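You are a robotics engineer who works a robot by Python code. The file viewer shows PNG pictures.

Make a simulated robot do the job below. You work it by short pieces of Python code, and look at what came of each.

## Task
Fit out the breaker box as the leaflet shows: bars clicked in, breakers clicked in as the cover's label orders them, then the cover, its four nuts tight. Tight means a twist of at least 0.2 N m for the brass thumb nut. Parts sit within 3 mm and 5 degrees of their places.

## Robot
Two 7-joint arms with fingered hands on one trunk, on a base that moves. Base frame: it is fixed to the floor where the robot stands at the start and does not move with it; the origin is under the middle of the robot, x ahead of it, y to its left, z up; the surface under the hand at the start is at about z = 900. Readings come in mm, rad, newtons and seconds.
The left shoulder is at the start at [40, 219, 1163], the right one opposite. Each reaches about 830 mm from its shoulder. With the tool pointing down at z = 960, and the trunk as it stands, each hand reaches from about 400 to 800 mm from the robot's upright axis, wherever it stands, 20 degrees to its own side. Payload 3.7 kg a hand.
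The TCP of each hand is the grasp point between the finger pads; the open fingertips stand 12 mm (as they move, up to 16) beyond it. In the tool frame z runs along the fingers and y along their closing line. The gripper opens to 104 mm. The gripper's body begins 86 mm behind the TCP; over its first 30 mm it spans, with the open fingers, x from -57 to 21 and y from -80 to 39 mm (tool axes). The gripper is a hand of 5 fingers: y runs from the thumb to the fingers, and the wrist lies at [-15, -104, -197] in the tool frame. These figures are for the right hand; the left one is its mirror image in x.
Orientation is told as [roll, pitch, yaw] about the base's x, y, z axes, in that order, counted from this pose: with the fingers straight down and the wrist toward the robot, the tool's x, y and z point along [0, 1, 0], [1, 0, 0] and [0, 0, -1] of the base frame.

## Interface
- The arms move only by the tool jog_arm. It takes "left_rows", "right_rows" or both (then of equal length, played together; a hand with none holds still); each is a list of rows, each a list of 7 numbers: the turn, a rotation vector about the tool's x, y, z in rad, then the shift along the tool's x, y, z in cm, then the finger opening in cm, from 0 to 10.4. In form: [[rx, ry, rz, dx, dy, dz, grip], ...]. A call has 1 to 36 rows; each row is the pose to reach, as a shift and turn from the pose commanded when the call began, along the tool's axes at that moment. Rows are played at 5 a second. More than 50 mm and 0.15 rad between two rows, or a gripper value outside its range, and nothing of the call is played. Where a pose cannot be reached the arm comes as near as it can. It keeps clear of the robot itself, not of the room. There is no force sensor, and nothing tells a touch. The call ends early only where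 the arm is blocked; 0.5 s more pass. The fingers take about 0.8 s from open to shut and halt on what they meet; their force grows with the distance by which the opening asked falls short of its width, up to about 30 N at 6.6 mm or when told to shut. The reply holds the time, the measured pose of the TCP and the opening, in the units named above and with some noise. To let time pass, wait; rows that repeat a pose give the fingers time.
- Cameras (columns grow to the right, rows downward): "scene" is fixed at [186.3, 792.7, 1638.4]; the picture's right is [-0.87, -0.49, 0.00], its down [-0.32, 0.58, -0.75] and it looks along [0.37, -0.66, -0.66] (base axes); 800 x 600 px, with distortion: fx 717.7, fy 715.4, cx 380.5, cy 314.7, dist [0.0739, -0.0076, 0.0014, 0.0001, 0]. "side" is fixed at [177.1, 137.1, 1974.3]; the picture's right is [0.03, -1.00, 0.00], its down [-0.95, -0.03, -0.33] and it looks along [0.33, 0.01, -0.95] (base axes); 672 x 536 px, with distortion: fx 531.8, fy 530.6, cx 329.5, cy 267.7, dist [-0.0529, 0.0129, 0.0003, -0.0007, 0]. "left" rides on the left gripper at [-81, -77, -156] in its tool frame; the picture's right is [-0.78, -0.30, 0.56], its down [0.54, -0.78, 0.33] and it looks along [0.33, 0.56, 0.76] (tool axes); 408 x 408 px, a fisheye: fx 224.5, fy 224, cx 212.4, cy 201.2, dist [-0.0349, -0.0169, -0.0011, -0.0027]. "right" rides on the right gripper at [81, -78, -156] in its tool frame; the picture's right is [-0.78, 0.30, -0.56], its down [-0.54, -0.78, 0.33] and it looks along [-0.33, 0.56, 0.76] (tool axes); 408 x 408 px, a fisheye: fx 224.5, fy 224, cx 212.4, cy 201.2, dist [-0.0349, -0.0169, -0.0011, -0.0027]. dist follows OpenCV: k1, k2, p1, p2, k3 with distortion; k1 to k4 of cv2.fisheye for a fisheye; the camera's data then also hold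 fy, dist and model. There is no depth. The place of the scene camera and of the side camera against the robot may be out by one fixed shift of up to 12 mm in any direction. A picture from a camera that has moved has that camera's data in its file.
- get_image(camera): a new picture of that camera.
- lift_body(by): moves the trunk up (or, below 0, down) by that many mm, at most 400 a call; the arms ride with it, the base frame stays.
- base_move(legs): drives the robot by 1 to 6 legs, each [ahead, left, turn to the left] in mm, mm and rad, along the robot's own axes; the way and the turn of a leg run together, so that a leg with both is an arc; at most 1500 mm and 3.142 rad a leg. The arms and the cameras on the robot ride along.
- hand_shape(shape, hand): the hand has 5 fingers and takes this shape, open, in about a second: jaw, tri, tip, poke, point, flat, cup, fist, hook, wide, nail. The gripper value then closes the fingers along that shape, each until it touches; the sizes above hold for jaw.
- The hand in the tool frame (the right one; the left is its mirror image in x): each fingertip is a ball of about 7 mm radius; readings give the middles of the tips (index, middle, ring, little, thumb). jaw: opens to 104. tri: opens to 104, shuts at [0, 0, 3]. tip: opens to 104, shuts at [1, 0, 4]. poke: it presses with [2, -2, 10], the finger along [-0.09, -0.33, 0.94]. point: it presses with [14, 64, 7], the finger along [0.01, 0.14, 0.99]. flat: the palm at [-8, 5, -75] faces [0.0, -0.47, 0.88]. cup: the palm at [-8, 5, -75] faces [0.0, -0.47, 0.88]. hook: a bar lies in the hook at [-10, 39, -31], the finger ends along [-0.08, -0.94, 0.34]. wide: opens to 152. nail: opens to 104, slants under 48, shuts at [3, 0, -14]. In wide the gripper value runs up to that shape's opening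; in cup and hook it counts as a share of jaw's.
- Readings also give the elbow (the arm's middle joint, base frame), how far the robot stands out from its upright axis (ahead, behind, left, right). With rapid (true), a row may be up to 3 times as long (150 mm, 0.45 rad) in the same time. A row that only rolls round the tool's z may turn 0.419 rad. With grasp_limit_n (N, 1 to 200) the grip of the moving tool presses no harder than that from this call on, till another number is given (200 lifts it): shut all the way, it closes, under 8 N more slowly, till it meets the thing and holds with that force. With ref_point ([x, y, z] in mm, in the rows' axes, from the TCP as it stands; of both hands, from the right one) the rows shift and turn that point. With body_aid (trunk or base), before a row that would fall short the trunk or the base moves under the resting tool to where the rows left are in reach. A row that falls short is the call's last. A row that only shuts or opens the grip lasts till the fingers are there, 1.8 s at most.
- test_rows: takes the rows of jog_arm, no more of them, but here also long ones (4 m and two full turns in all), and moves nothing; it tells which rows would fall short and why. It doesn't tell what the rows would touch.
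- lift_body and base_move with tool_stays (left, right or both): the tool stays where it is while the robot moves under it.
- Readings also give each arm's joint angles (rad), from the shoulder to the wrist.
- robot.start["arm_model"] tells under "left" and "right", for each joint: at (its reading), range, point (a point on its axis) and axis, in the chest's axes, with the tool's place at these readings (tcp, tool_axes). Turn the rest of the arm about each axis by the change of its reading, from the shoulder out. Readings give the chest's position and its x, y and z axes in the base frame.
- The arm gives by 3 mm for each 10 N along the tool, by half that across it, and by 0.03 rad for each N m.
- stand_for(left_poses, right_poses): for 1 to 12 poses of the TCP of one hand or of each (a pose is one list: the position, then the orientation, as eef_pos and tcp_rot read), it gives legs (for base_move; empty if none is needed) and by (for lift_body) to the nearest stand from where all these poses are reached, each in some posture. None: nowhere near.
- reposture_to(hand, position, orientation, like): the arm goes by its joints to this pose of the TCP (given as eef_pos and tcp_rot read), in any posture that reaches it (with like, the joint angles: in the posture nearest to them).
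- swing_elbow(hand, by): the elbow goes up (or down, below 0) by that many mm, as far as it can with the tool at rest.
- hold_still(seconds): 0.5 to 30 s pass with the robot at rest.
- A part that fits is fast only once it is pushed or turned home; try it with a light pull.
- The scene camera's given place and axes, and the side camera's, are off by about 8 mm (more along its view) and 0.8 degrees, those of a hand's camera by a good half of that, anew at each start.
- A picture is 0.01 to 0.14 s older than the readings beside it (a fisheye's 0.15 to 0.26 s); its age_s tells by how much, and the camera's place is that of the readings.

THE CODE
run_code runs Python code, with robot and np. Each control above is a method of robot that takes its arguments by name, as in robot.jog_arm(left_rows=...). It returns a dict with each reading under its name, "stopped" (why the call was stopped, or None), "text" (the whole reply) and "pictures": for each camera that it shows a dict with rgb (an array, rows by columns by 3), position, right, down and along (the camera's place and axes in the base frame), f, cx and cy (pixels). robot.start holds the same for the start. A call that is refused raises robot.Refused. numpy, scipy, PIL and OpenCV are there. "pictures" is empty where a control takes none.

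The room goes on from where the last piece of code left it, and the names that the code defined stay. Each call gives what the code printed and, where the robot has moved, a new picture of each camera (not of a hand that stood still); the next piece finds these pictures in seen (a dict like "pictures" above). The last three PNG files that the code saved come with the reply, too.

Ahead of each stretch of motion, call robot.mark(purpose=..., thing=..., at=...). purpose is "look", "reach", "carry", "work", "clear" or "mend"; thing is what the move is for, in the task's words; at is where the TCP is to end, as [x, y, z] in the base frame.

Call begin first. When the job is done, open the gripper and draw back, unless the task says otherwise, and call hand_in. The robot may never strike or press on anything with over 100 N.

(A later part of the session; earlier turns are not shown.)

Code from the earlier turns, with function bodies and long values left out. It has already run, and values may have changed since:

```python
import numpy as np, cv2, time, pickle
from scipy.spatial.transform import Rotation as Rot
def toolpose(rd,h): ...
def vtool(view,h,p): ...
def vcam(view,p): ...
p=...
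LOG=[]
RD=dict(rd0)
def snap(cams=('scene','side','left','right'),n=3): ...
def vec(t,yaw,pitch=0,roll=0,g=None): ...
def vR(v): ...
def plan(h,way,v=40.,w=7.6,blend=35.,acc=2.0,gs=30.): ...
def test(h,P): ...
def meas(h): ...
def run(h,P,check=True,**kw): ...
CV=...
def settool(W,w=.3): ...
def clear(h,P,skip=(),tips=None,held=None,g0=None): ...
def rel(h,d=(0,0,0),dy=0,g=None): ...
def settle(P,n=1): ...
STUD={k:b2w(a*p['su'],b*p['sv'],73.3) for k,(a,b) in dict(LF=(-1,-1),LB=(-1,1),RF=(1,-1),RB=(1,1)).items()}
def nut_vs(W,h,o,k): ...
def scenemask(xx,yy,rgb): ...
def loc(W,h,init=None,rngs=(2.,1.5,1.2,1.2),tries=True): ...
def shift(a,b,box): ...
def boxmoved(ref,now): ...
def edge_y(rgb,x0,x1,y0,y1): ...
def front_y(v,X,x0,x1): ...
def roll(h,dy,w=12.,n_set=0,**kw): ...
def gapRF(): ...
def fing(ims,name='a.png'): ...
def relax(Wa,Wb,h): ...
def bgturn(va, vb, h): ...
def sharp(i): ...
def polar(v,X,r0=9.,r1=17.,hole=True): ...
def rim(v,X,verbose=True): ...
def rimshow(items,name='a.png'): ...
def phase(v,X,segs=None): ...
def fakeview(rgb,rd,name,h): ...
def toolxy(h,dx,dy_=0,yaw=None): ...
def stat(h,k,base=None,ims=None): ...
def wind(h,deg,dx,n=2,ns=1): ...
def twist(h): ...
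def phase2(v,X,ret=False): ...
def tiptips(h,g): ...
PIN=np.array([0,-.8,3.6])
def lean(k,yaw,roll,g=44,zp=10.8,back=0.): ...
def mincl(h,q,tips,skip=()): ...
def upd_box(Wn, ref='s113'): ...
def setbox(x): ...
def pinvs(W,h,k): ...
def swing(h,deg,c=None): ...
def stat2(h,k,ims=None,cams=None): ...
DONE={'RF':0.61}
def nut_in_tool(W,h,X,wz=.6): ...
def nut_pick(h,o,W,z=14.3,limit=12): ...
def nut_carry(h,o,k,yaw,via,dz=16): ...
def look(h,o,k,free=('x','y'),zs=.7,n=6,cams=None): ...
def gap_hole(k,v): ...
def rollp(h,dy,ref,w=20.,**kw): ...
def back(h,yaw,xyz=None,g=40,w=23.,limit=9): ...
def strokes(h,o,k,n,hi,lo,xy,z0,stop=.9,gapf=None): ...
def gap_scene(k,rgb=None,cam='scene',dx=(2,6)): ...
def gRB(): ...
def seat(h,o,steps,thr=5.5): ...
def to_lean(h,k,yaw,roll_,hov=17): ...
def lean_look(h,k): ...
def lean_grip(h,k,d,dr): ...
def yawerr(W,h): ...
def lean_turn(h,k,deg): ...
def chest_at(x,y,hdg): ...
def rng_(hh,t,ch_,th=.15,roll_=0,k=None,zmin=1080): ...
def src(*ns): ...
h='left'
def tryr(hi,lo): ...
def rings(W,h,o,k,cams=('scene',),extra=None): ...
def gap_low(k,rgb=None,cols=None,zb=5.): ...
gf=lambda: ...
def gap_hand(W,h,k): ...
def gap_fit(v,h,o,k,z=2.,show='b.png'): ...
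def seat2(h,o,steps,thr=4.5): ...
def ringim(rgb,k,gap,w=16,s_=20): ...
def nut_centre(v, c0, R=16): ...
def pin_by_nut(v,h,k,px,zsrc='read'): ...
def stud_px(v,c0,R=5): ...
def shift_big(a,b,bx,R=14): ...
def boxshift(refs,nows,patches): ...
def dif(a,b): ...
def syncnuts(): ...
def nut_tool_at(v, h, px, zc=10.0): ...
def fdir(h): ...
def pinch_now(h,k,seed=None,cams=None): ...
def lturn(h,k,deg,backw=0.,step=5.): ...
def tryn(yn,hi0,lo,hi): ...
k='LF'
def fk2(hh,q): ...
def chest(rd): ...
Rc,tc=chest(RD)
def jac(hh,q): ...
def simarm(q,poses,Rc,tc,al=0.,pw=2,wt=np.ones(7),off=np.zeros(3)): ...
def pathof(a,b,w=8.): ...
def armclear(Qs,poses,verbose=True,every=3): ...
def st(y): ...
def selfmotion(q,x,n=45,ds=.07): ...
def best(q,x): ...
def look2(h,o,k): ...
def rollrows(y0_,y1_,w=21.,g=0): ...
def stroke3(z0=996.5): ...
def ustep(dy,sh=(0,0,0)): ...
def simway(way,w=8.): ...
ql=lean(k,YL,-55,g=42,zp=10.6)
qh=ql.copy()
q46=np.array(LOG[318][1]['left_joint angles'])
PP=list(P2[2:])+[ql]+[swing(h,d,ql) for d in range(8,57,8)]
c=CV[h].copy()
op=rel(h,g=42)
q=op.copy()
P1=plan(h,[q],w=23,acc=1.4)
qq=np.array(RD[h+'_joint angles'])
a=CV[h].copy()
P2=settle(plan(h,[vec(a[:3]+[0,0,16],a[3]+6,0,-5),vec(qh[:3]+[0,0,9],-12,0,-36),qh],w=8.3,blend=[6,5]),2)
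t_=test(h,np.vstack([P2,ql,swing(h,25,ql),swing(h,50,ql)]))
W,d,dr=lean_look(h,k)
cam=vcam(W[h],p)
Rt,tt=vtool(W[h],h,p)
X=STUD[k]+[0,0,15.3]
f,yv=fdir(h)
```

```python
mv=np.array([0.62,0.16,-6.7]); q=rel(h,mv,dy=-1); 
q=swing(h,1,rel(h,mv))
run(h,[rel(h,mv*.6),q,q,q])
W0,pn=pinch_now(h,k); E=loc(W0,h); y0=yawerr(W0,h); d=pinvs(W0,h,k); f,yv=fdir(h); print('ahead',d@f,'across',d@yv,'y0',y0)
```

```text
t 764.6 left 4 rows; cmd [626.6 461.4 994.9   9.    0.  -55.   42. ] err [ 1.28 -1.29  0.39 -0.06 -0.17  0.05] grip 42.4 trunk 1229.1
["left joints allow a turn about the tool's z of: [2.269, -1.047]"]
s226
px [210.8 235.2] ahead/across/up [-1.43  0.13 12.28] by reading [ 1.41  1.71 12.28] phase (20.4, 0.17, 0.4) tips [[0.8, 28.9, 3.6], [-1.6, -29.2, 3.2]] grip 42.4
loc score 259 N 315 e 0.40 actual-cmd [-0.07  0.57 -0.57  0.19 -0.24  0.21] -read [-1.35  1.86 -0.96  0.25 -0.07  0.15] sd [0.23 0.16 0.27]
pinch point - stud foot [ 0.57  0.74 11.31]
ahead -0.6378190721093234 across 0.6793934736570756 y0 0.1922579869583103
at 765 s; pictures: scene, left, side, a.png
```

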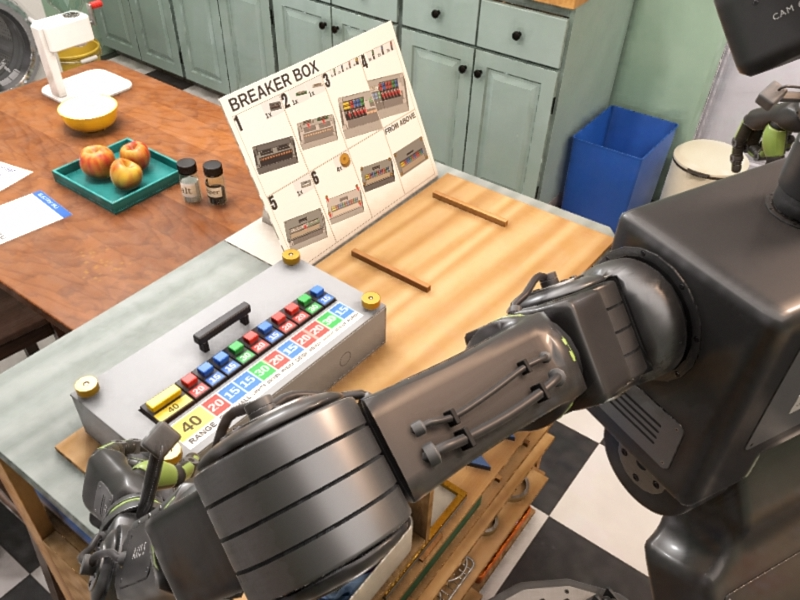

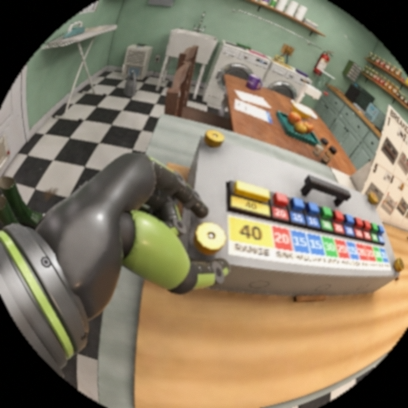

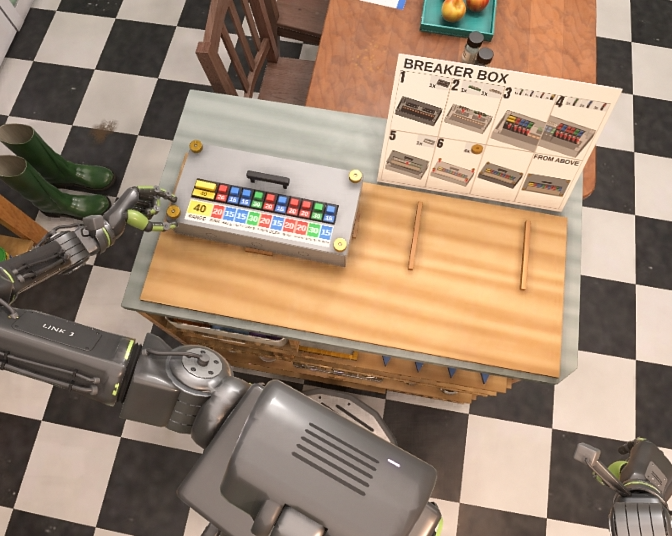

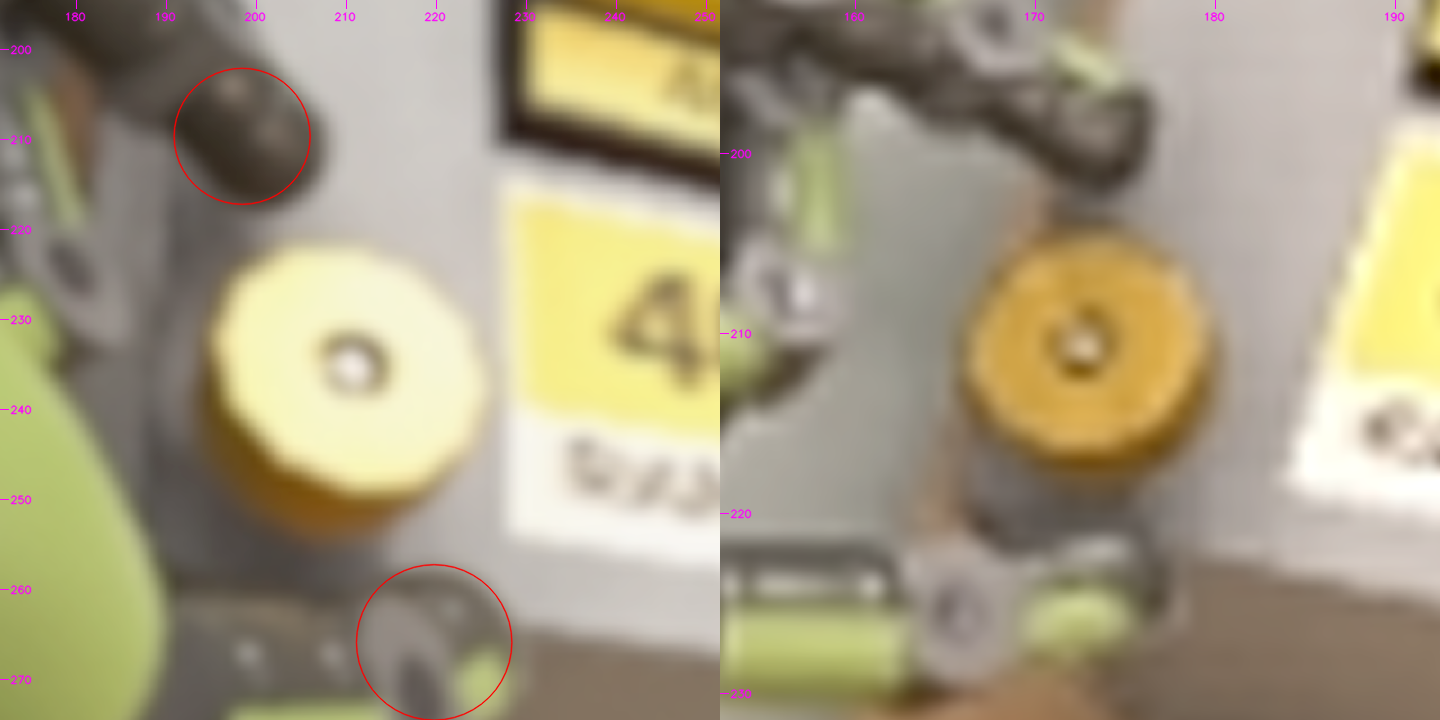

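```python
f,yv=fdir(h); q=rel(h,-0.55*yv+np.array([0,0,-0.8])); s_=q.copy(); s_[6]=0
refsLF={c_:W0[c_] for c_ in ('scene','side')}
robot.mark(purpose='work',thing='brass thumb nut on the left front stud: tighten',at=[float(x) for x in swing(h,48,q)[:3].round(1)])
run(h,[q,q,s_],check=False,grasp_limit_n=21); print(RD[h+'_fingertips'],twist(h))
W1,pn=pinch_now(h,k); E=loc(W1,h); d=pinvs(W1,h,k); print('ahead',d@f,'across',d@yv,'yawerr',yawerr(W1,h),y0)
```

```text
t 766.5 left 3 rows; cmd [626.1 461.3 994.1   9.    0.  -55.    0. ] err [ 0.63 -1.9  -0.61 -0.06 -0.17  0.05] grip 16.5 trunk 1229.1
["left joints allow a turn about the tool's z of: [6.283, -1.047]"]
[[-0.8, 15.6, 4.1], [8.1, -3.1, -52.8], [24.8, -6.9, -59.9], [35.6, -6.5, -66.1], [-0.2, -18.4, 3.5]] (-1.0, 34.0)
s227
px [210.2 234.1] ahead/across/up [-0.27 -0.07 10.48] by reading [ 1.91  0.41 10.48] phase (20.3, 0.13, 0.8) tips [[-0.8, 15.6, 4.1], [-0.2, -18.4, 3.5]] grip 16.5
loc score 238 N 296 e 0.42 actual-cmd [-0.08 -0.03 -0.72  0.15 -0.29  0.19] -read [-0.71  1.87 -0.11  0.21 -0.12  0.13] sd [0.25 0.18 0.27]
pinch point - stud foot [ 0.01  0.05 10.37]
ahead -0.04639162621530536 across 0.017474901012228226 yawerr 0.14729201152522364 0.1922579869583103
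at 766 s; pictures: scene, left, side, a.png
```

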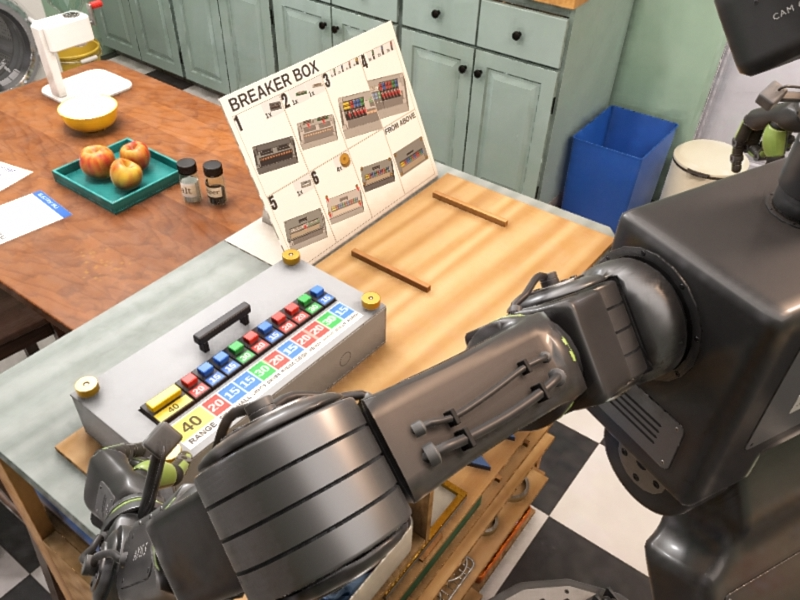

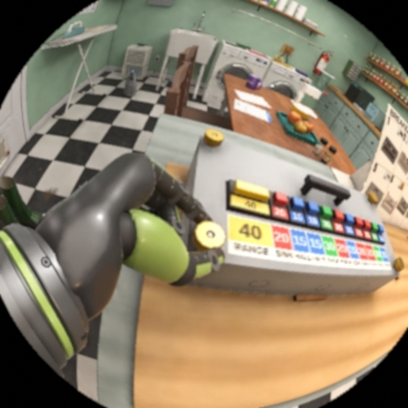

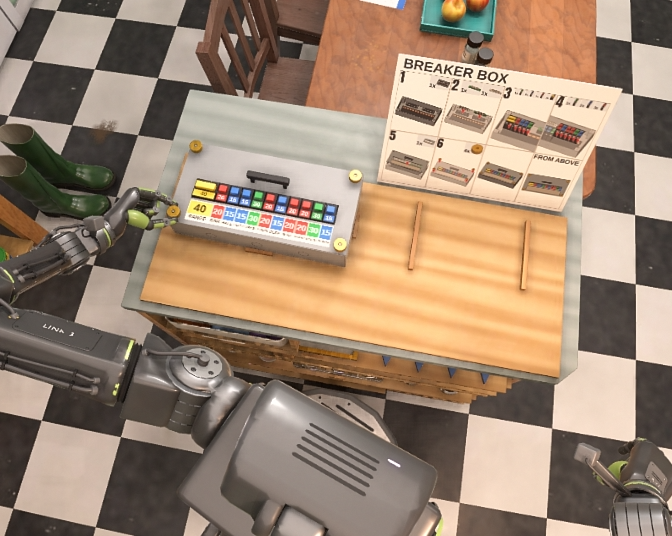

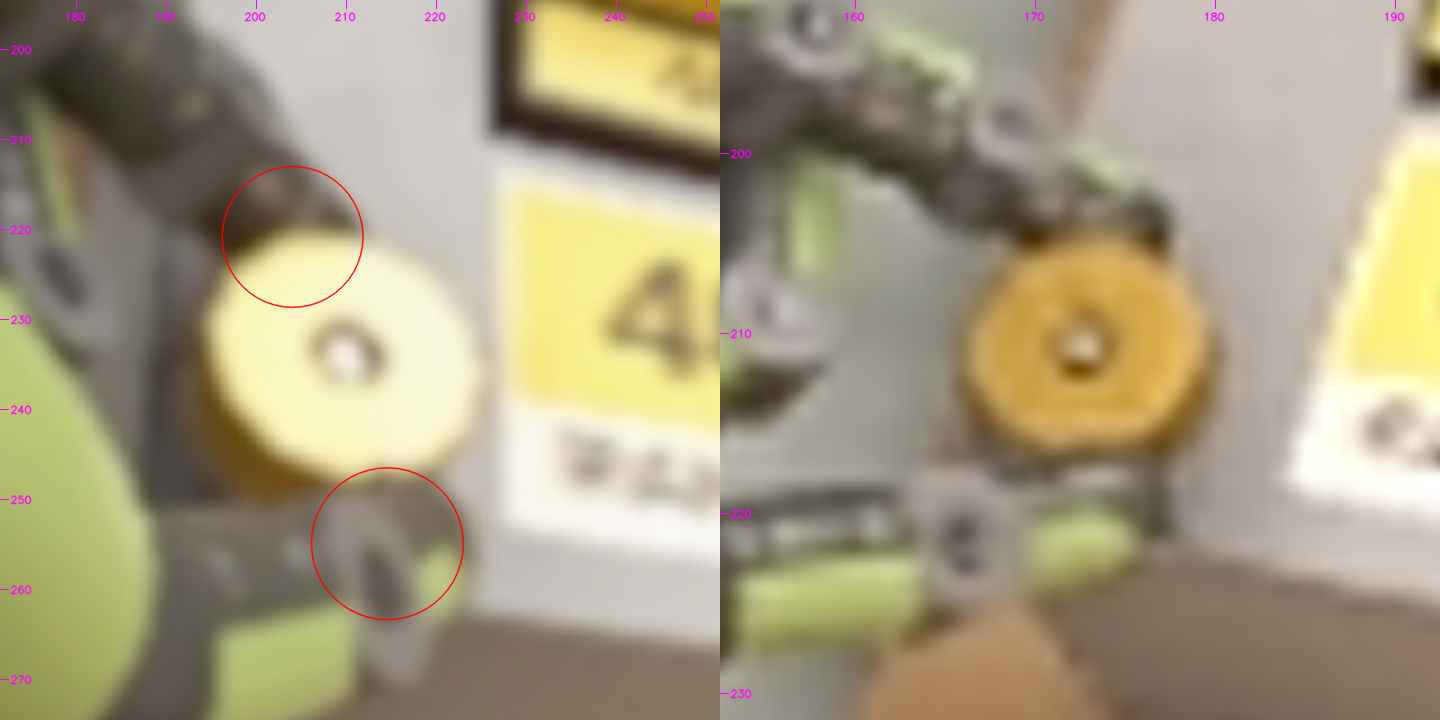

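```python
y0=0.17
W2=lturn(h,k,16,backw=0.5,step=3.2); print(twist(h)); d=pinvs(W2,h,k); f,yv=fdir(h); print('ahead',d@f,'across',d@yv)
```

```text
t 768.0 left 7 rows; cmd [626.8 461.6 994.1  -7.    0.  -55.    0. ] err [ 2.28 -1.59 -0.61  0.24 -0.11 -0.12] grip 15.3 trunk 1229.1
["left joints allow a turn about the tool's z of: [1.396, -1.222]"]
s228
px [212.1 234.8] ahead/across/up [-1.76  0.86 10.49] by reading [ 0.74  2.4  10.49] phase (14.1, 0.14, 1.0) tips [[-0.4, 14.4, 4.2], [-1.8, -19.1, 3.4]] grip 15.3
loc score 244 N 305 e 0.43 actual-cmd [ 1.17  0.68 -1.25  0.34 -0.24  0.03] -read [-1.11  2.27 -0.64  0.11 -0.12  0.14] sd [0.26 0.2  0.29]
give 0.17 deg -> 0.10 Nm [98.1, 161.9, 1229.1] [0.579, 1.986, -1.609, 1.597, 0.651, 0.885, 1.916]
(2.4, 33.5)
pinch point - stud foot [1.2  1.24 9.84]
ahead -1.3795840564918531 across 1.036846637134916
at 768 s; pictures: scene, left, side, a.png
```

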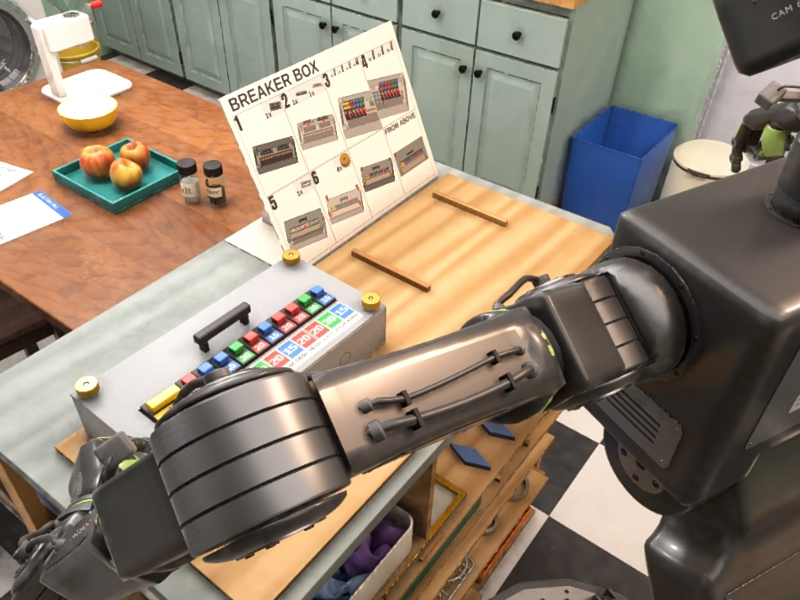

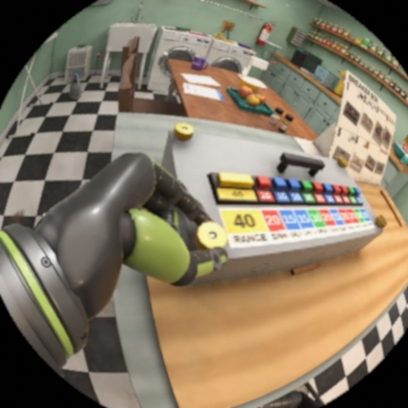

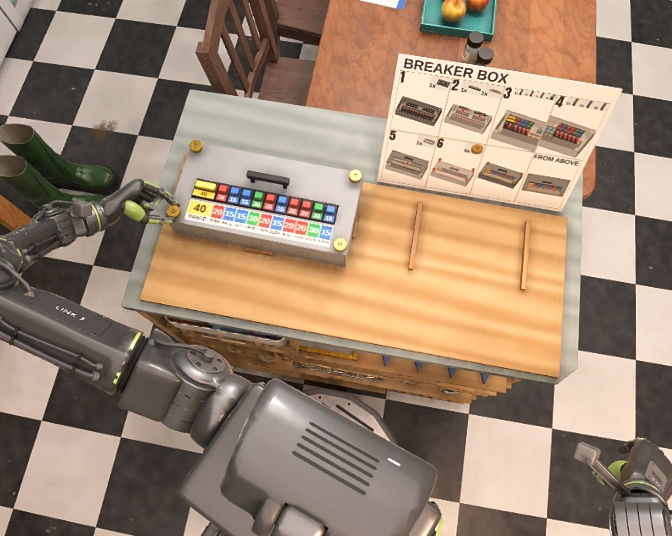

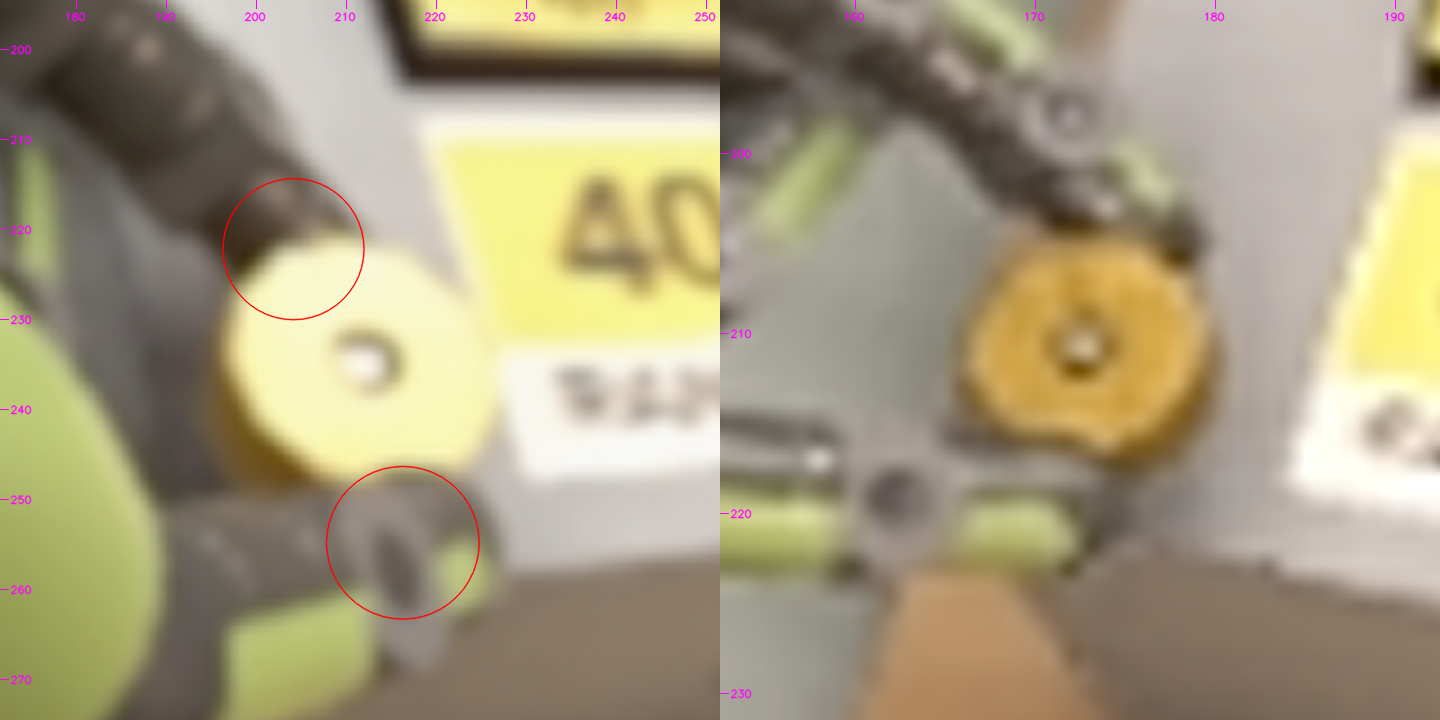

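```python
def lturn2(deg,ahead=0.,across=0.,up=0.,step=3.):
    n=int(np.ceil(deg/step)); P=[swing(h,deg*(i+1)/n) for i in range(n)]; f,yv=fdir(h)
    for i,x in enumerate(P): x[:3]+=(f*ahead+yv*across+np.array([0,0,up]))*min(1,(i+1)/max(1,n/2))
    run(h,P+[P[-1]]*2)
    W,pn=pinch_now(h,k); loc(W,h); d=pinvs(W,h,k); f,yv=fdir(h)
    print('ahead %.2f across %.2f up %.2f; give %.2f deg -> %.2f Nm'%(d@f,d@yv,d[2],yawerr(W,h)-y0,np.radians(yawerr(W,h)-y0)/.03),twist(h),RD[h+'_joint angles']); return W
W3=lturn2(12,ahead=0.9,across=-0.7,up=0.3)
```

```text
t 769.3 left 6 rows; cmd [626.6 460.5 994.4 -19.    0.  -55.    0. ] err [ 1.62 -0.68 -1.61  0.38  0.    0.34] grip 15.3 trunk 1228.9
["left joints allow a turn about the tool's z of: [1.222, -1.396]"]
s229
px [211.6 234.9] ahead/across/up [-0.9   1.28  9.77] by reading [0.6  1.09 9.77] phase (7.1, 0.14, 0.8) tips [[0.2, 15.4, 3.9], [-1.8, -19.1, 3.4]] grip 15.3
loc score 228 N 300 e 0.48 actual-cmd [ 1.96  0.75 -1.55  0.54 -0.33  0.28] -read [ 0.34  1.43  0.06  0.16 -0.33 -0.06] sd [0.25 0.26 0.34]
pinch point - stud foot [1.19 0.5  9.83]
ahead -0.86 across 0.96 up 9.83; give 0.37 deg -> 0.21 Nm (3.3, 34.6) [0.508, 1.904, -1.497, 1.428, 0.457, 1.061, 2.011]
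at 769 s; pictures: scene, left, side, a.png
```

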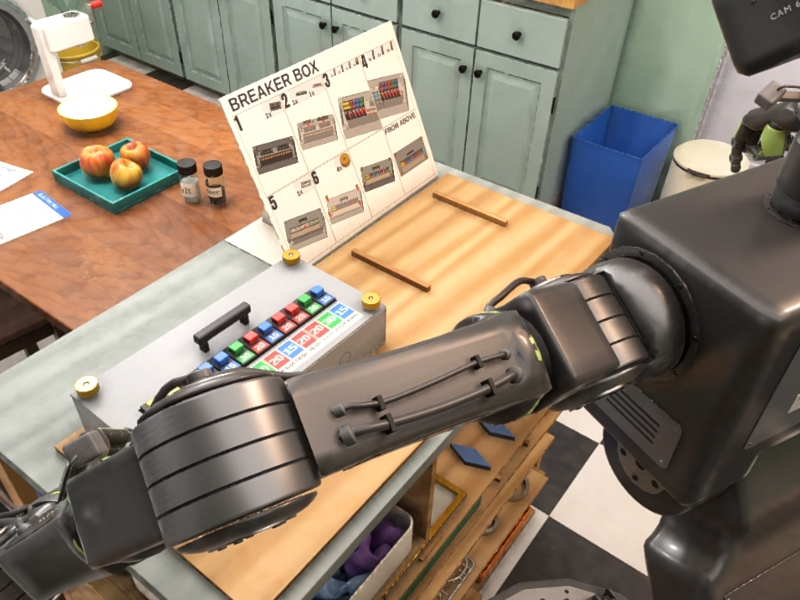

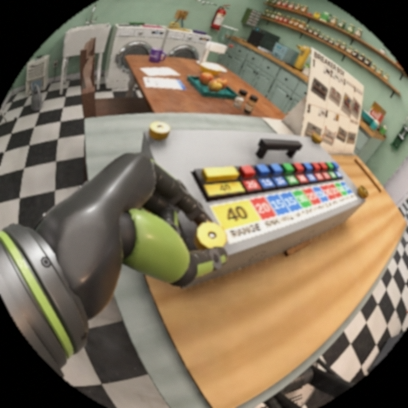

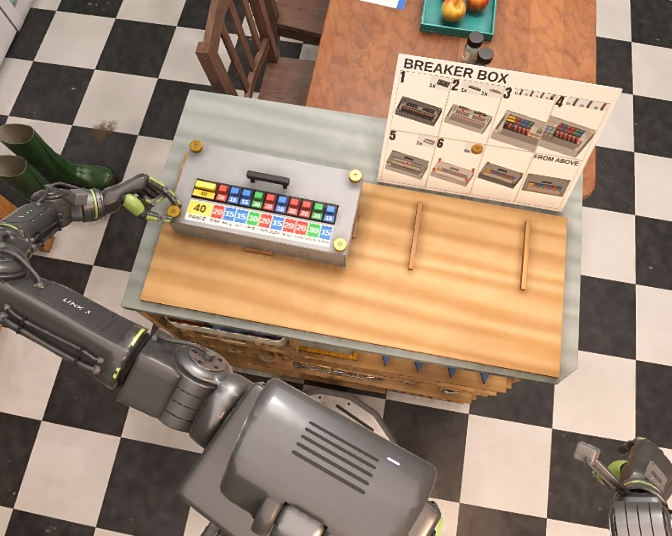

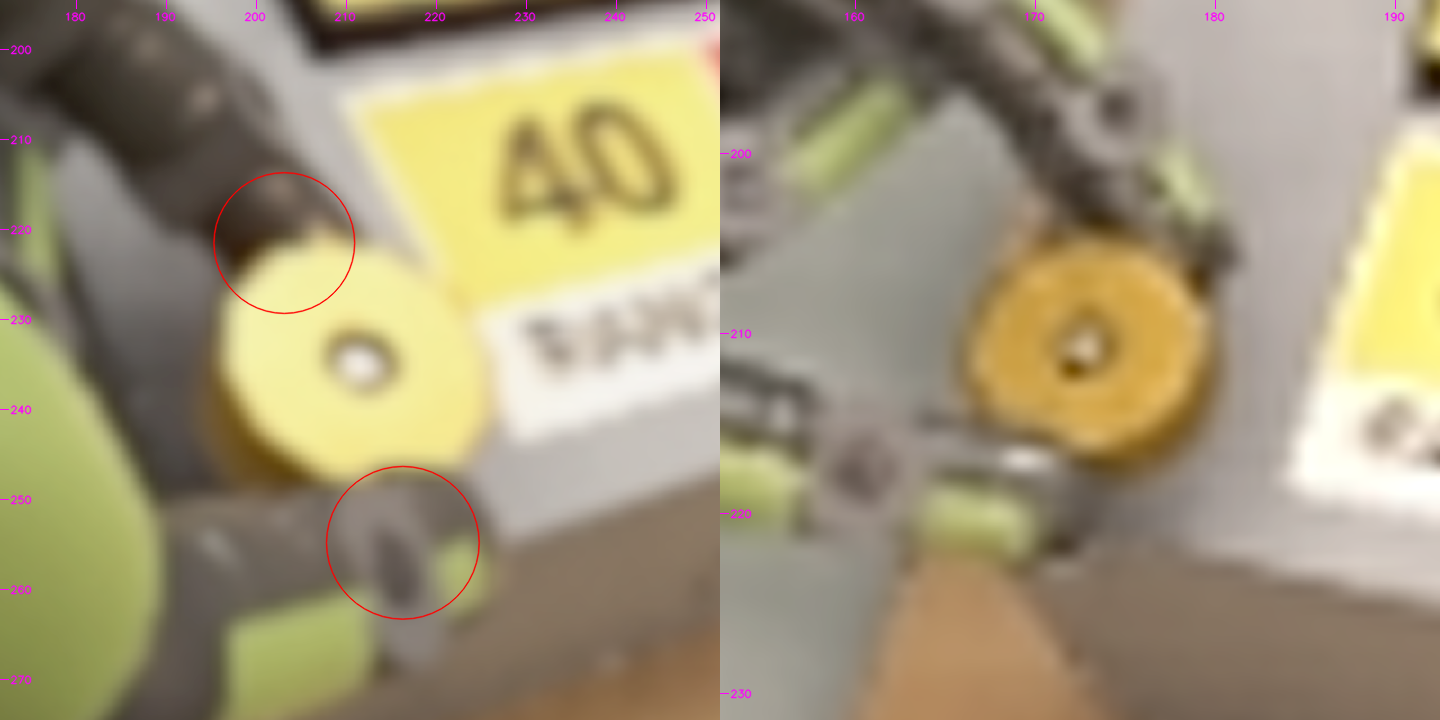

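```python
W4=lturn2(9,ahead=0.6,across=-0.4,up=0.2,step=2.5)
```

```text
t 770.6 left 6 rows; cmd [626.4 459.7 994.6 -28.    0.  -55.    0. ] err [ 2.02 -0.44 -1.51  0.78 -0.11  0.05] grip 15.2 trunk 1229.4
["left joints allow a turn about the tool's z of: [0.873, -1.396]"]
s230
px [211.1 234.9] ahead/across/up [-0.62  1.08 10.09] by reading [ 0.7   1.14 10.09] phase (3.2, 0.12, 1.1) tips [[0.2, 15.4, 3.9], [-1.8, -19.1, 3.4]] grip 15.2
loc score 204 N 260 e 0.45 actual-cmd [ 1.8   2.    0.04  0.9  -0.07  0.28] -read [-0.22  2.44  1.55  0.11  0.04  0.23] sd [0.23 0.29 0.33]
pinch point - stud foot [ 0.46  1.29 11.62]
ahead -1.36 across -0.20 up 11.62; give 0.73 deg -> 0.42 Nm (3.3, 34.6) [0.476, 1.833, -1.41, 1.293, 0.316, 1.203, 2.065]
at 771 s; pictures: scene, left, side, a.png
```

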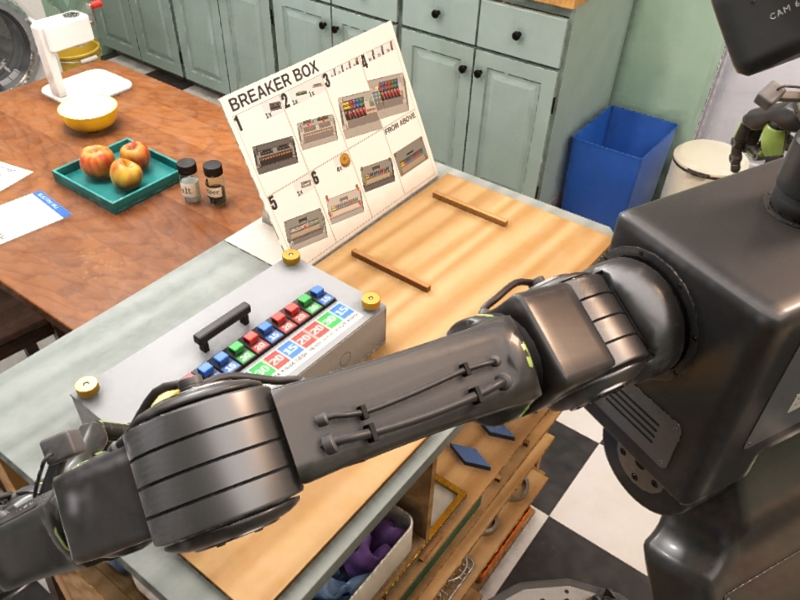

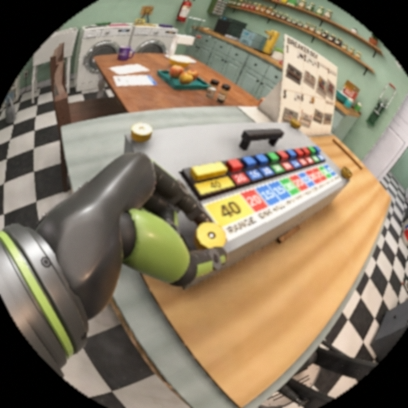

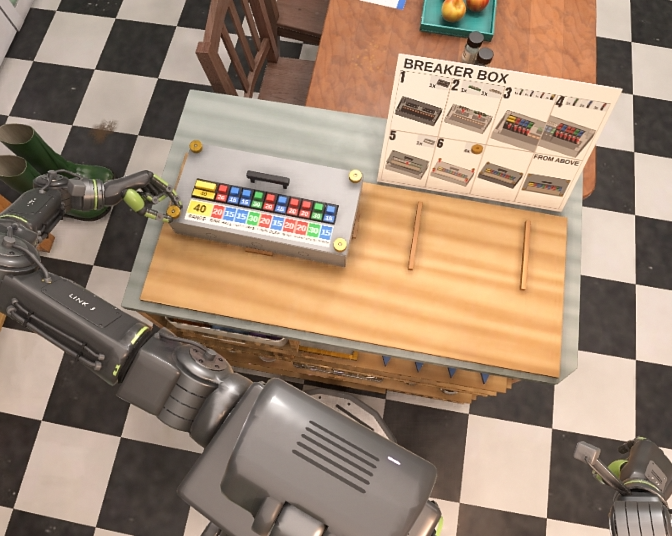

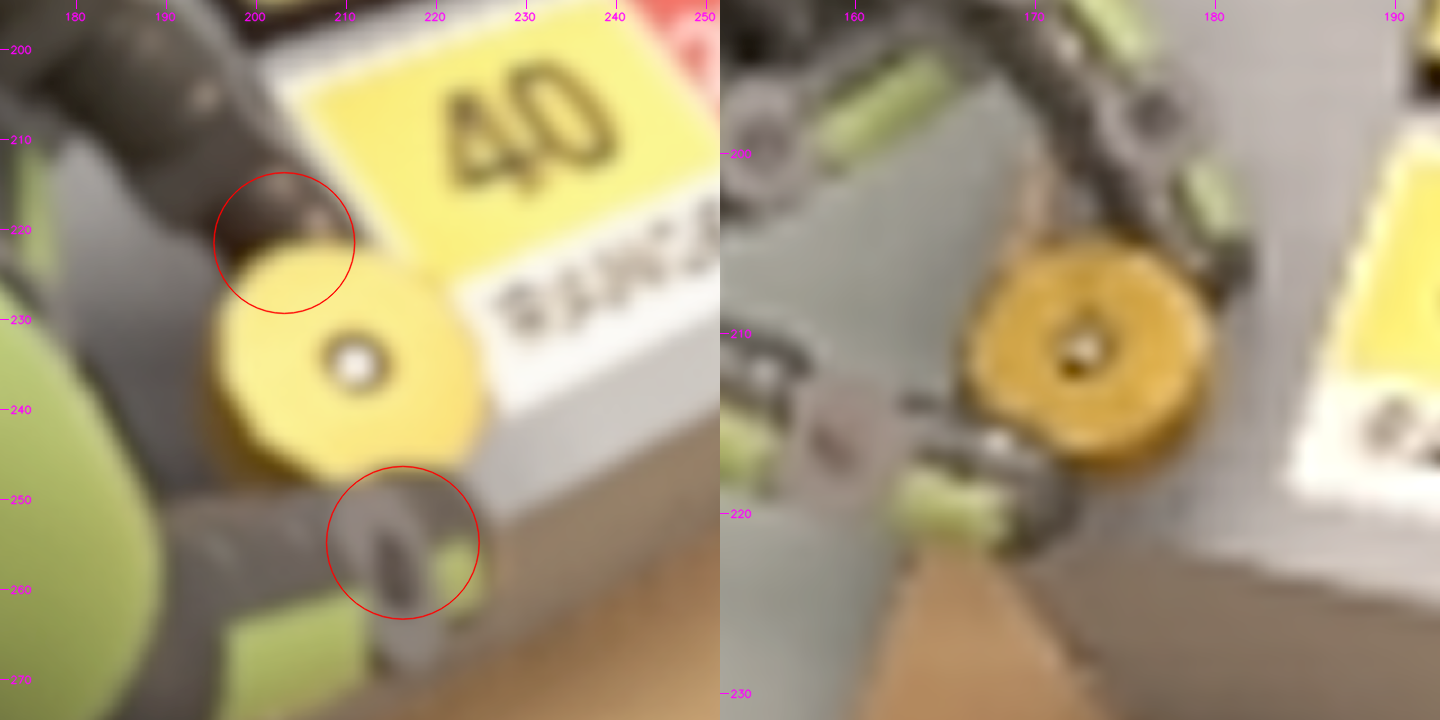

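```python
Wl=snap((h,'side','scene'),n=10); settool(Wl); loc(Wl,h); rl=meas(h).copy()
op=rel(h,g=42)
robot.mark(purpose='clear',thing='brass thumb nut on the left front stud',at=[float(x) for x in op[:3].round(1)])
run(h,[op,op],check=False)
Wf=snap((h,'side','scene'),n=10); settool(Wf); loc(Wf,h); print('reading change',(rl-meas(h))[:6].round(2))
relax(Wl,Wf,h); tq=bgturn(Wl[h],Wf[h],h)
Wf2,pn=pinch_now(h,k); tq2=bgturn(Wl[h],Wf2[h],h)
```

```text
s231
loc score 203 N 258 e 0.44 actual-cmd [ 1.84  1.97 -0.03  0.9  -0.08  0.28] -read [-0.18  2.41  1.49  0.11  0.04  0.23] sd [0.23 0.29 0.34]
t 772.3 left 2 rows; cmd [626.4 459.7 994.6 -28.    0.  -55.   42. ] err [ 0.12  0.06  0.29  0.04 -0.17  0.05] grip 43.4 trunk 1229.6
["left joints allow a turn about the tool's z of: [0.873, -1.396]"]
s232
loc score 193 N 252 e 0.48 actual-cmd [ 0.38  1.81  0.35  0.09 -0.08  0.16] -read [0.26 1.75 0.06 0.05 0.09 0.1 ] sd [0.21 0.27 0.36]
reading change [ 1.9  -0.5  -1.8   0.74  0.06 -0.  ]
loaded - free: shift [ 1.46  0.16 -0.37] turn deg [ 0.12 -0.05  0.8 ] -> torque about z 0.47 Nm
tracked 577 (far 360), med res 0.17 px: loaded - free: shift [ 1.74  0.21 -0.45] turn deg [ 0.11 -0.06  0.74] -> 0.43 Nm
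s233
px [209.5 233.7] ahead/across/up [-0.49 -1.28 11.88] by reading [ 1.14 -0.81 11.88] phase (2.8, 0.15, 0.4) tips [[0.1, 28.2, 4.0], [0.2, -29.7, 2.4]] grip 43.4
tracked 577 (far 360), med res 0.23 px: loaded - free: shift [ 1.73  0.22 -0.46] turn deg [ 0.11 -0.06  0.74] -> 0.43 Nm
at 772 s; pictures: scene, left, side, a.png
```

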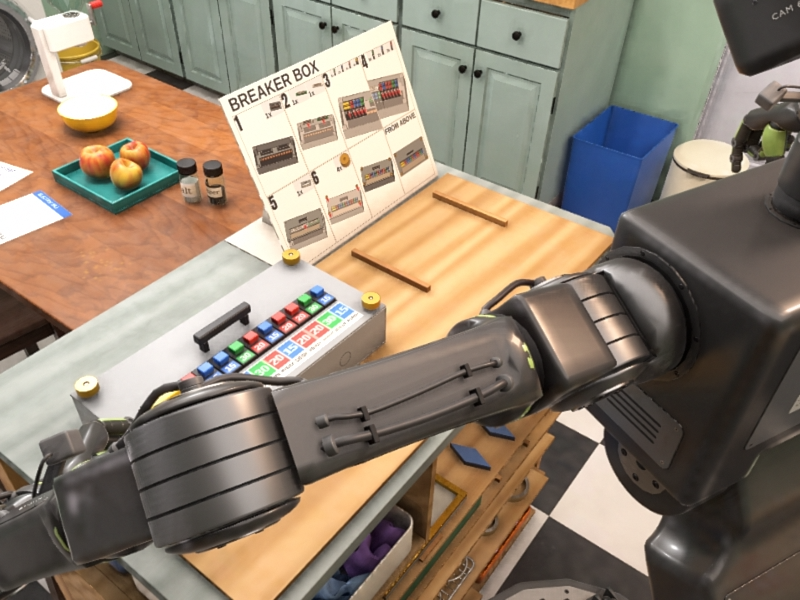

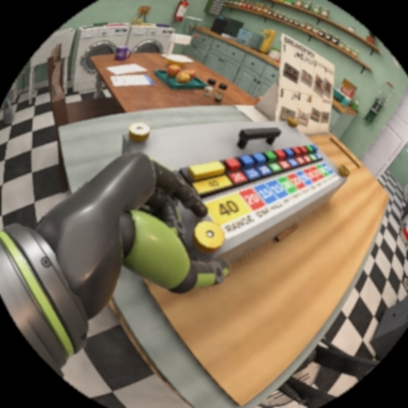

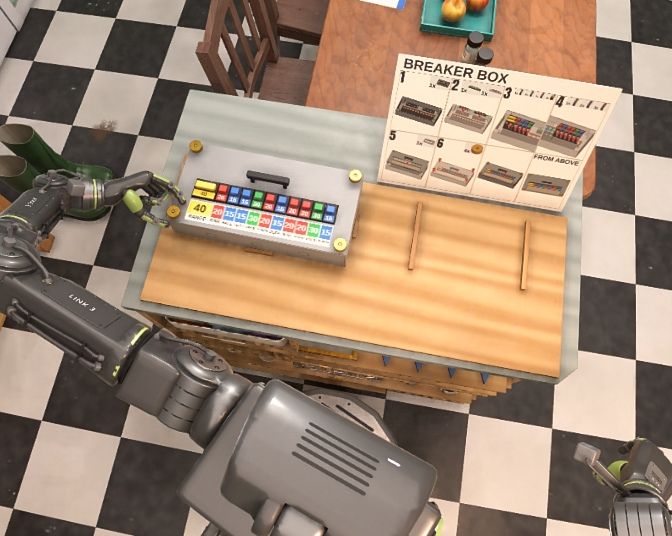

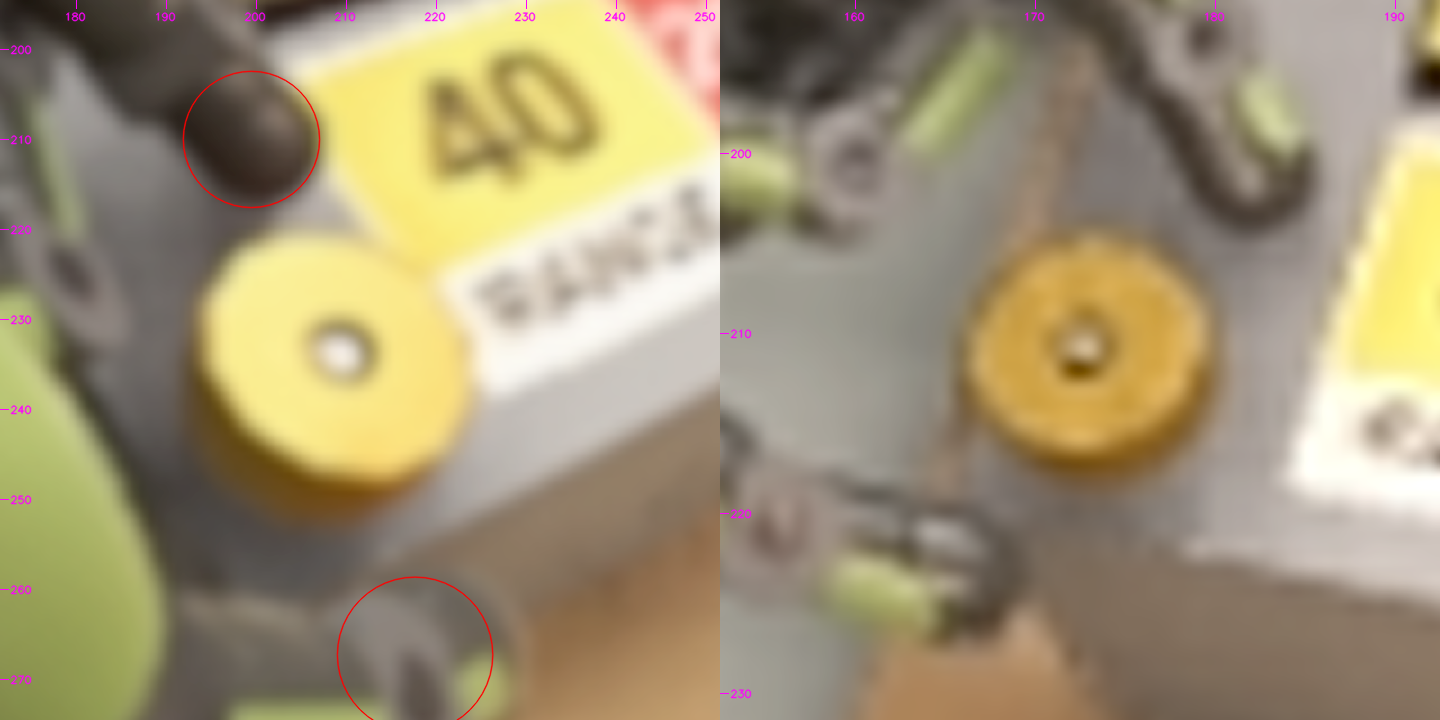

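```python
def rdpose(r,hh): 
    return toolpose(r,hh)
prev={}
for i,(tag,r,_) in enumerate(LOG):
    if 'cmd' not in r: continue
    for hh in ('left','right'):
        if hh+'_eef_pos' not in r or hh not in r['cmd']: continue
        c=np.array(r['cmd'][hh]); R_,t_=rdpose(r,hh)
        if abs(c[5])>20 and r['t']>400:
            e=np.degrees(Rot.from_matrix(R_@vR(c).T).as_rotvec()); dt=t_-c[:3]; Rt_=vR(c); f_=Rt_[:,2].copy(); f_[2]=0; f_/=np.linalg.norm(f_)
            if hh in prev and np.allclose(prev[hh],c): continue
            print(i,hh[0],r['t'],c.round(0).astype(int).tolist(),'ahead %.1f across %.1f up %.1f | rot ahead %.2f across %.2f z %.2f'%(dt@f_,dt@Rt_[:,1],dt[2],e@f_,e@Rt_[:,1],e[2]))
        prev[hh]=c
```

```text
207 r 434.1 [566, 113, 1015, 26, 0, 55, 44] ahead -0.5 across 0.7 up -2.3 | rot ahead 0.06 across -0.28 z -0.10
208 r 437.5 [565, 114, 995, 26, 0, 55, 0] ahead 0.4 across -2.0 up -0.9 | rot ahead 0.06 across -0.28 z -0.04
209 r 438.8 [564, 114, 995, 18, 0, 55, 0] ahead 0.1 across -1.9 up 0.1 | rot ahead 0.29 across -0.23 z 0.34
210 r 439.9 [564, 114, 995, 10, 0, 55, 0] ahead -0.4 across -2.9 up -0.1 | rot ahead 0.34 across -0.11 z 0.77
211 r 441.4 [564, 114, 995, 10, 0, 55, 40] ahead -0.4 across -0.8 up -1.2 | rot ahead 0.29 across -0.05 z -0.03
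240 r 527.8 [719, 88, 1011, -36, 0, 55, 42] ahead -0.6 across -0.4 up -0.1 | rot ahead 0.06 across -0.17 z -0.05
241 r 531.0 [719, 88, 994, -36, 0, 55, 0] ahead 4.7 across 0.6 up 0.8 | rot ahead -0.17 across 0.00 z 0.12
242 r 532.2 [719, 89, 994, -51, 0, 55, 0] ahead 6.6 across -0.2 up 1.3 | rot ahead -0.34 across 0.58 z 0.63
243 r 533.9 [719, 89, 994, -51, 0, 55, 42] ahead -0.8 across -0.3 up -1.2 | rot ahead -0.23 across 0.18 z 0.17
244 r 536.8 [720, 87, 994, -8, 0, 55, 42] ahead -0.8 across -0.4 up -0.8 | rot ahead 0.11 across 0.06 z -0.02
245 r 538.9 [720, 87, 994, -8, 0, 55, 0] ahead -0.9 across -0.3 up -1.0 | rot ahead -0.00 across 0.12 z -0.08
246 r 540.4 [720, 87, 994, -22, 0, 55, 0] ahead 0.0 across -1.4 up -1.3 | rot ahead 0.40 across -0.05 z 0.40
247 r 541.6 [719, 87, 994, -28, 0, 55, 0] ahead -0.7 across -1.7 up 0.2 | rot ahead 0.46 across 0.00 z 0.78
248 r 543.3 [719, 87, 994, -28, 0, 55, 42] ahead 0.1 across 0.0 up -1.3 | rot ahead 0.00 across -0.40 z -0.02
280 l 640.3 [772, 437, 1010, 54, 0, -55, 42] ahead 0.5 across -1.8 up 0.2 | rot ahead 0.11 across -0.12 z -0.11
281 l 642.0 [773, 436, 993, 56, 0, -55, 42] ahead 1.7 across -0.2 up -0.2 | rot ahead 0.17 across -0.18 z 0.06
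282 l 644.5 [773, 436, 993, 56, 0, -55, 0] ahead 2.4 across -0.5 up -0.3 | rot ahead 0.23 across -0.12 z 0.01
283 l 646.2 [761, 444, 1007, 56, 0, -55, 42] ahead 1.0 across 0.7 up 0.5 | rot ahead 0.11 across -0.18 z 0.01
284 l 648.1 [781, 430, 993, 58, 0, -55, 42] ahead 2.2 across -0.3 up -0.4 | rot ahead 0.06 across -0.35 z -0.35
285 l 653.5 [780, 430, 994, 58, 0, -55, 42] ahead 1.6 across -1.2 up 0.2 | rot ahead 0.12 across -0.29 z 0.17
286 l 656.1 [780, 430, 994, 58, 0, -55, 0] ahead 2.0 across -1.2 up 0.2 | rot ahead 0.17 across -0.23 z 0.05
287 l 657.4 [781, 430, 994, 47, 0, -55, 0] ahead 1.8 across -0.8 up -0.2 | rot ahead 0.17 across -0.18 z 0.22
288 l 658.2 [781, 431, 994, 38, 0, -55, 0] ahead 1.2 across 0.0 up -0.2 | rot ahead 0.17 across -0.06 z 0.17
289 l 659.3 [782, 431, 994, 26, 0, -55, 0] ahead 6.1 across 0.0 up -0.6 | rot ahead -0.06 across -0.29 z -0.03
290 l 660.7 [782, 431, 994, 26, 0, -55, 42] ahead 1.7 across 0.8 up 0.5 | rot ahead 0.06 across -0.23 z 0.25
291 l 663.2 [781, 430, 994, 50, 0, -55, 42] ahead -0.3 across -0.3 up -2.0 | rot ahead -0.17 across -0.23 z 0.02
292 l 665.2 [781, 430, 994, 50, 0, -55, 0] ahead 2.0 across 0.2 up -1.8 | rot ahead -0.17 across -0.18 z 0.02
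293 l 666.2 [781, 430, 994, 41, 0, -55, 0] ahead 1.6 across 0.5 up -0.4 | rot ahead -0.17 across -0.18 z 0.43
294 l 667.7 [781, 431, 994, 35, 0, -55, 0] ahead 1.7 across 0.4 up -0.4 | rot ahead 0.06 across -0.18 z 0.35
295 l 669.0 [782, 431, 994, 26, 0, -55, 0] ahead 2.2 across 0.6 up -0.1 | rot ahead -0.06 across -0.06 z 0.71
296 l 670.1 [782, 431, 994, 18, 0, -55, 0] ahead 2.1 across -0.3 up -0.8 | rot ahead 0.17 across -0.23 z 0.69
297 l 671.0 [782, 432, 994, 13, 0, -55, 0] ahead 2.5 across -0.2 up -0.9 | rot ahead 0.00 across -0.35 z 0.76
298 l 672.4 [782, 432, 994, 13, 0, -55, 42] ahead 1.1 across 0.0 up 0.7 | rot ahead 0.00 across -0.12 z 0.02
325 l 763.7 [626, 461, 1002, 10, 0, -55, 42] ahead 0.1 across -0.2 up -1.0 | rot ahead 0.23 across 0.17 z 0.14
326 l 764.6 [627, 461, 995, 9, 0, -55, 42] ahead 1.5 across 1.1 up 0.4 | rot ahead 0.17 across 0.05 z -0.06
327 l 766.5 [626, 461, 994, 9, 0, -55, 0] ahead 2.0 across 0.3 up -0.6 | rot ahead 0.17 across 0.05 z -0.06
328 l 768.0 [627, 462, 994, -7, 0, -55, 0] ahead 1.3 across 2.5 up -0.6 | rot ahead 0.11 across -0.12 z 0.24
329 l 769.3 [627, 460, 994, -19, 0, -55, 0] ahead 0.1 across 1.8 up -1.6 | rot ahead -0.00 across 0.34 z 0.38
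330 l 770.6 [626, 460, 995, -28, 0, -55, 0] ahead -0.6 across 2.0 up -1.5 | rot ahead 0.11 across 0.05 z 0.78
331 l 772.3 [626, 460, 995, -28, 0, -55, 42] ahead -0.1 across 0.1 up 0.3 | rot ahead 0.17 across 0.05 z 0.04
at 772 s; pictures: none, as the robot has not moved
```

```python
DONE['LF']=0.40
c=CV[h].copy(); f,yv=fdir(h); q0=np.array(RD[h+'_joint angles'])
w1=rel(h,-f*18+np.array([0,0,26])); 
end=vec([520,545,1110],-22,0,-45,60)
Pb=settle(plan(h,[w1,end],v=36,blend=15),1); print(Pb.round(1))
clear(h,Pb,tips=tiptips(h,50),g0=42)
Q=simarm(q0,list(Pb),Rc,tc,.06,8); armclear(Q,list(Pb),every=2)
print(test(h,Pb))
```

```text
[[ 629.   464.6 1002.6  -28.     0.   -55.    42. ]
 [ 629.2  478.1 1023.6  -27.7    0.   -54.5   42.8]
 [ 607.2  492.3 1042.1  -26.6    0.   -52.6   46.3]
 [ 584.3  506.2 1060.   -25.4    0.   -50.6   49.9]
 [ 561.3  520.  1077.8  -24.2    0.   -48.6   53.5]
 [ 538.4  533.9 1095.7  -23.     0.   -46.6   57.1]
 [ 524.6  542.2 1106.4  -22.2    0.   -45.4   59.3]
 [ 520.   545.  1110.   -22.     0.   -45.    60. ]
 [ 520.   545.  1110.   -22.     0.   -45.    60. ]]
clear(9 rows): idx3-cover 12.0@0, thumb3-n1 13.6@0
yaw    -28 roll  -55 elbow [ 397.  595. 1286.] clear  180 n1     margin 0.74 j2 short 0 q6 1.25
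yaw    -27 roll  -53 elbow [ 371.  596. 1326.] clear  226 n1     margin 0.59 j2 short 0 q6 1.29
yaw    -24 roll  -49 elbow [ 328.  591. 1375.] clear  281 n1     margin 0.38 j2 short 0 q6 1.29
yaw    -22 roll  -45 elbow [ 293.  580. 1406.] clear  322 board  margin 0.23 j2 short 0 q6 1.32
yaw    -22 roll  -45 elbow [ 289.  578. 1409.] clear  327 board  margin 0.22 j2 short 0 q6 1.32
yaw    -22 roll  -45 elbow [ 289.  578. 1409.] clear  327 board  margin 0.22 j2 short 0 q6 1.32
every row is in reach
at 772 s; pictures: scene, side
```

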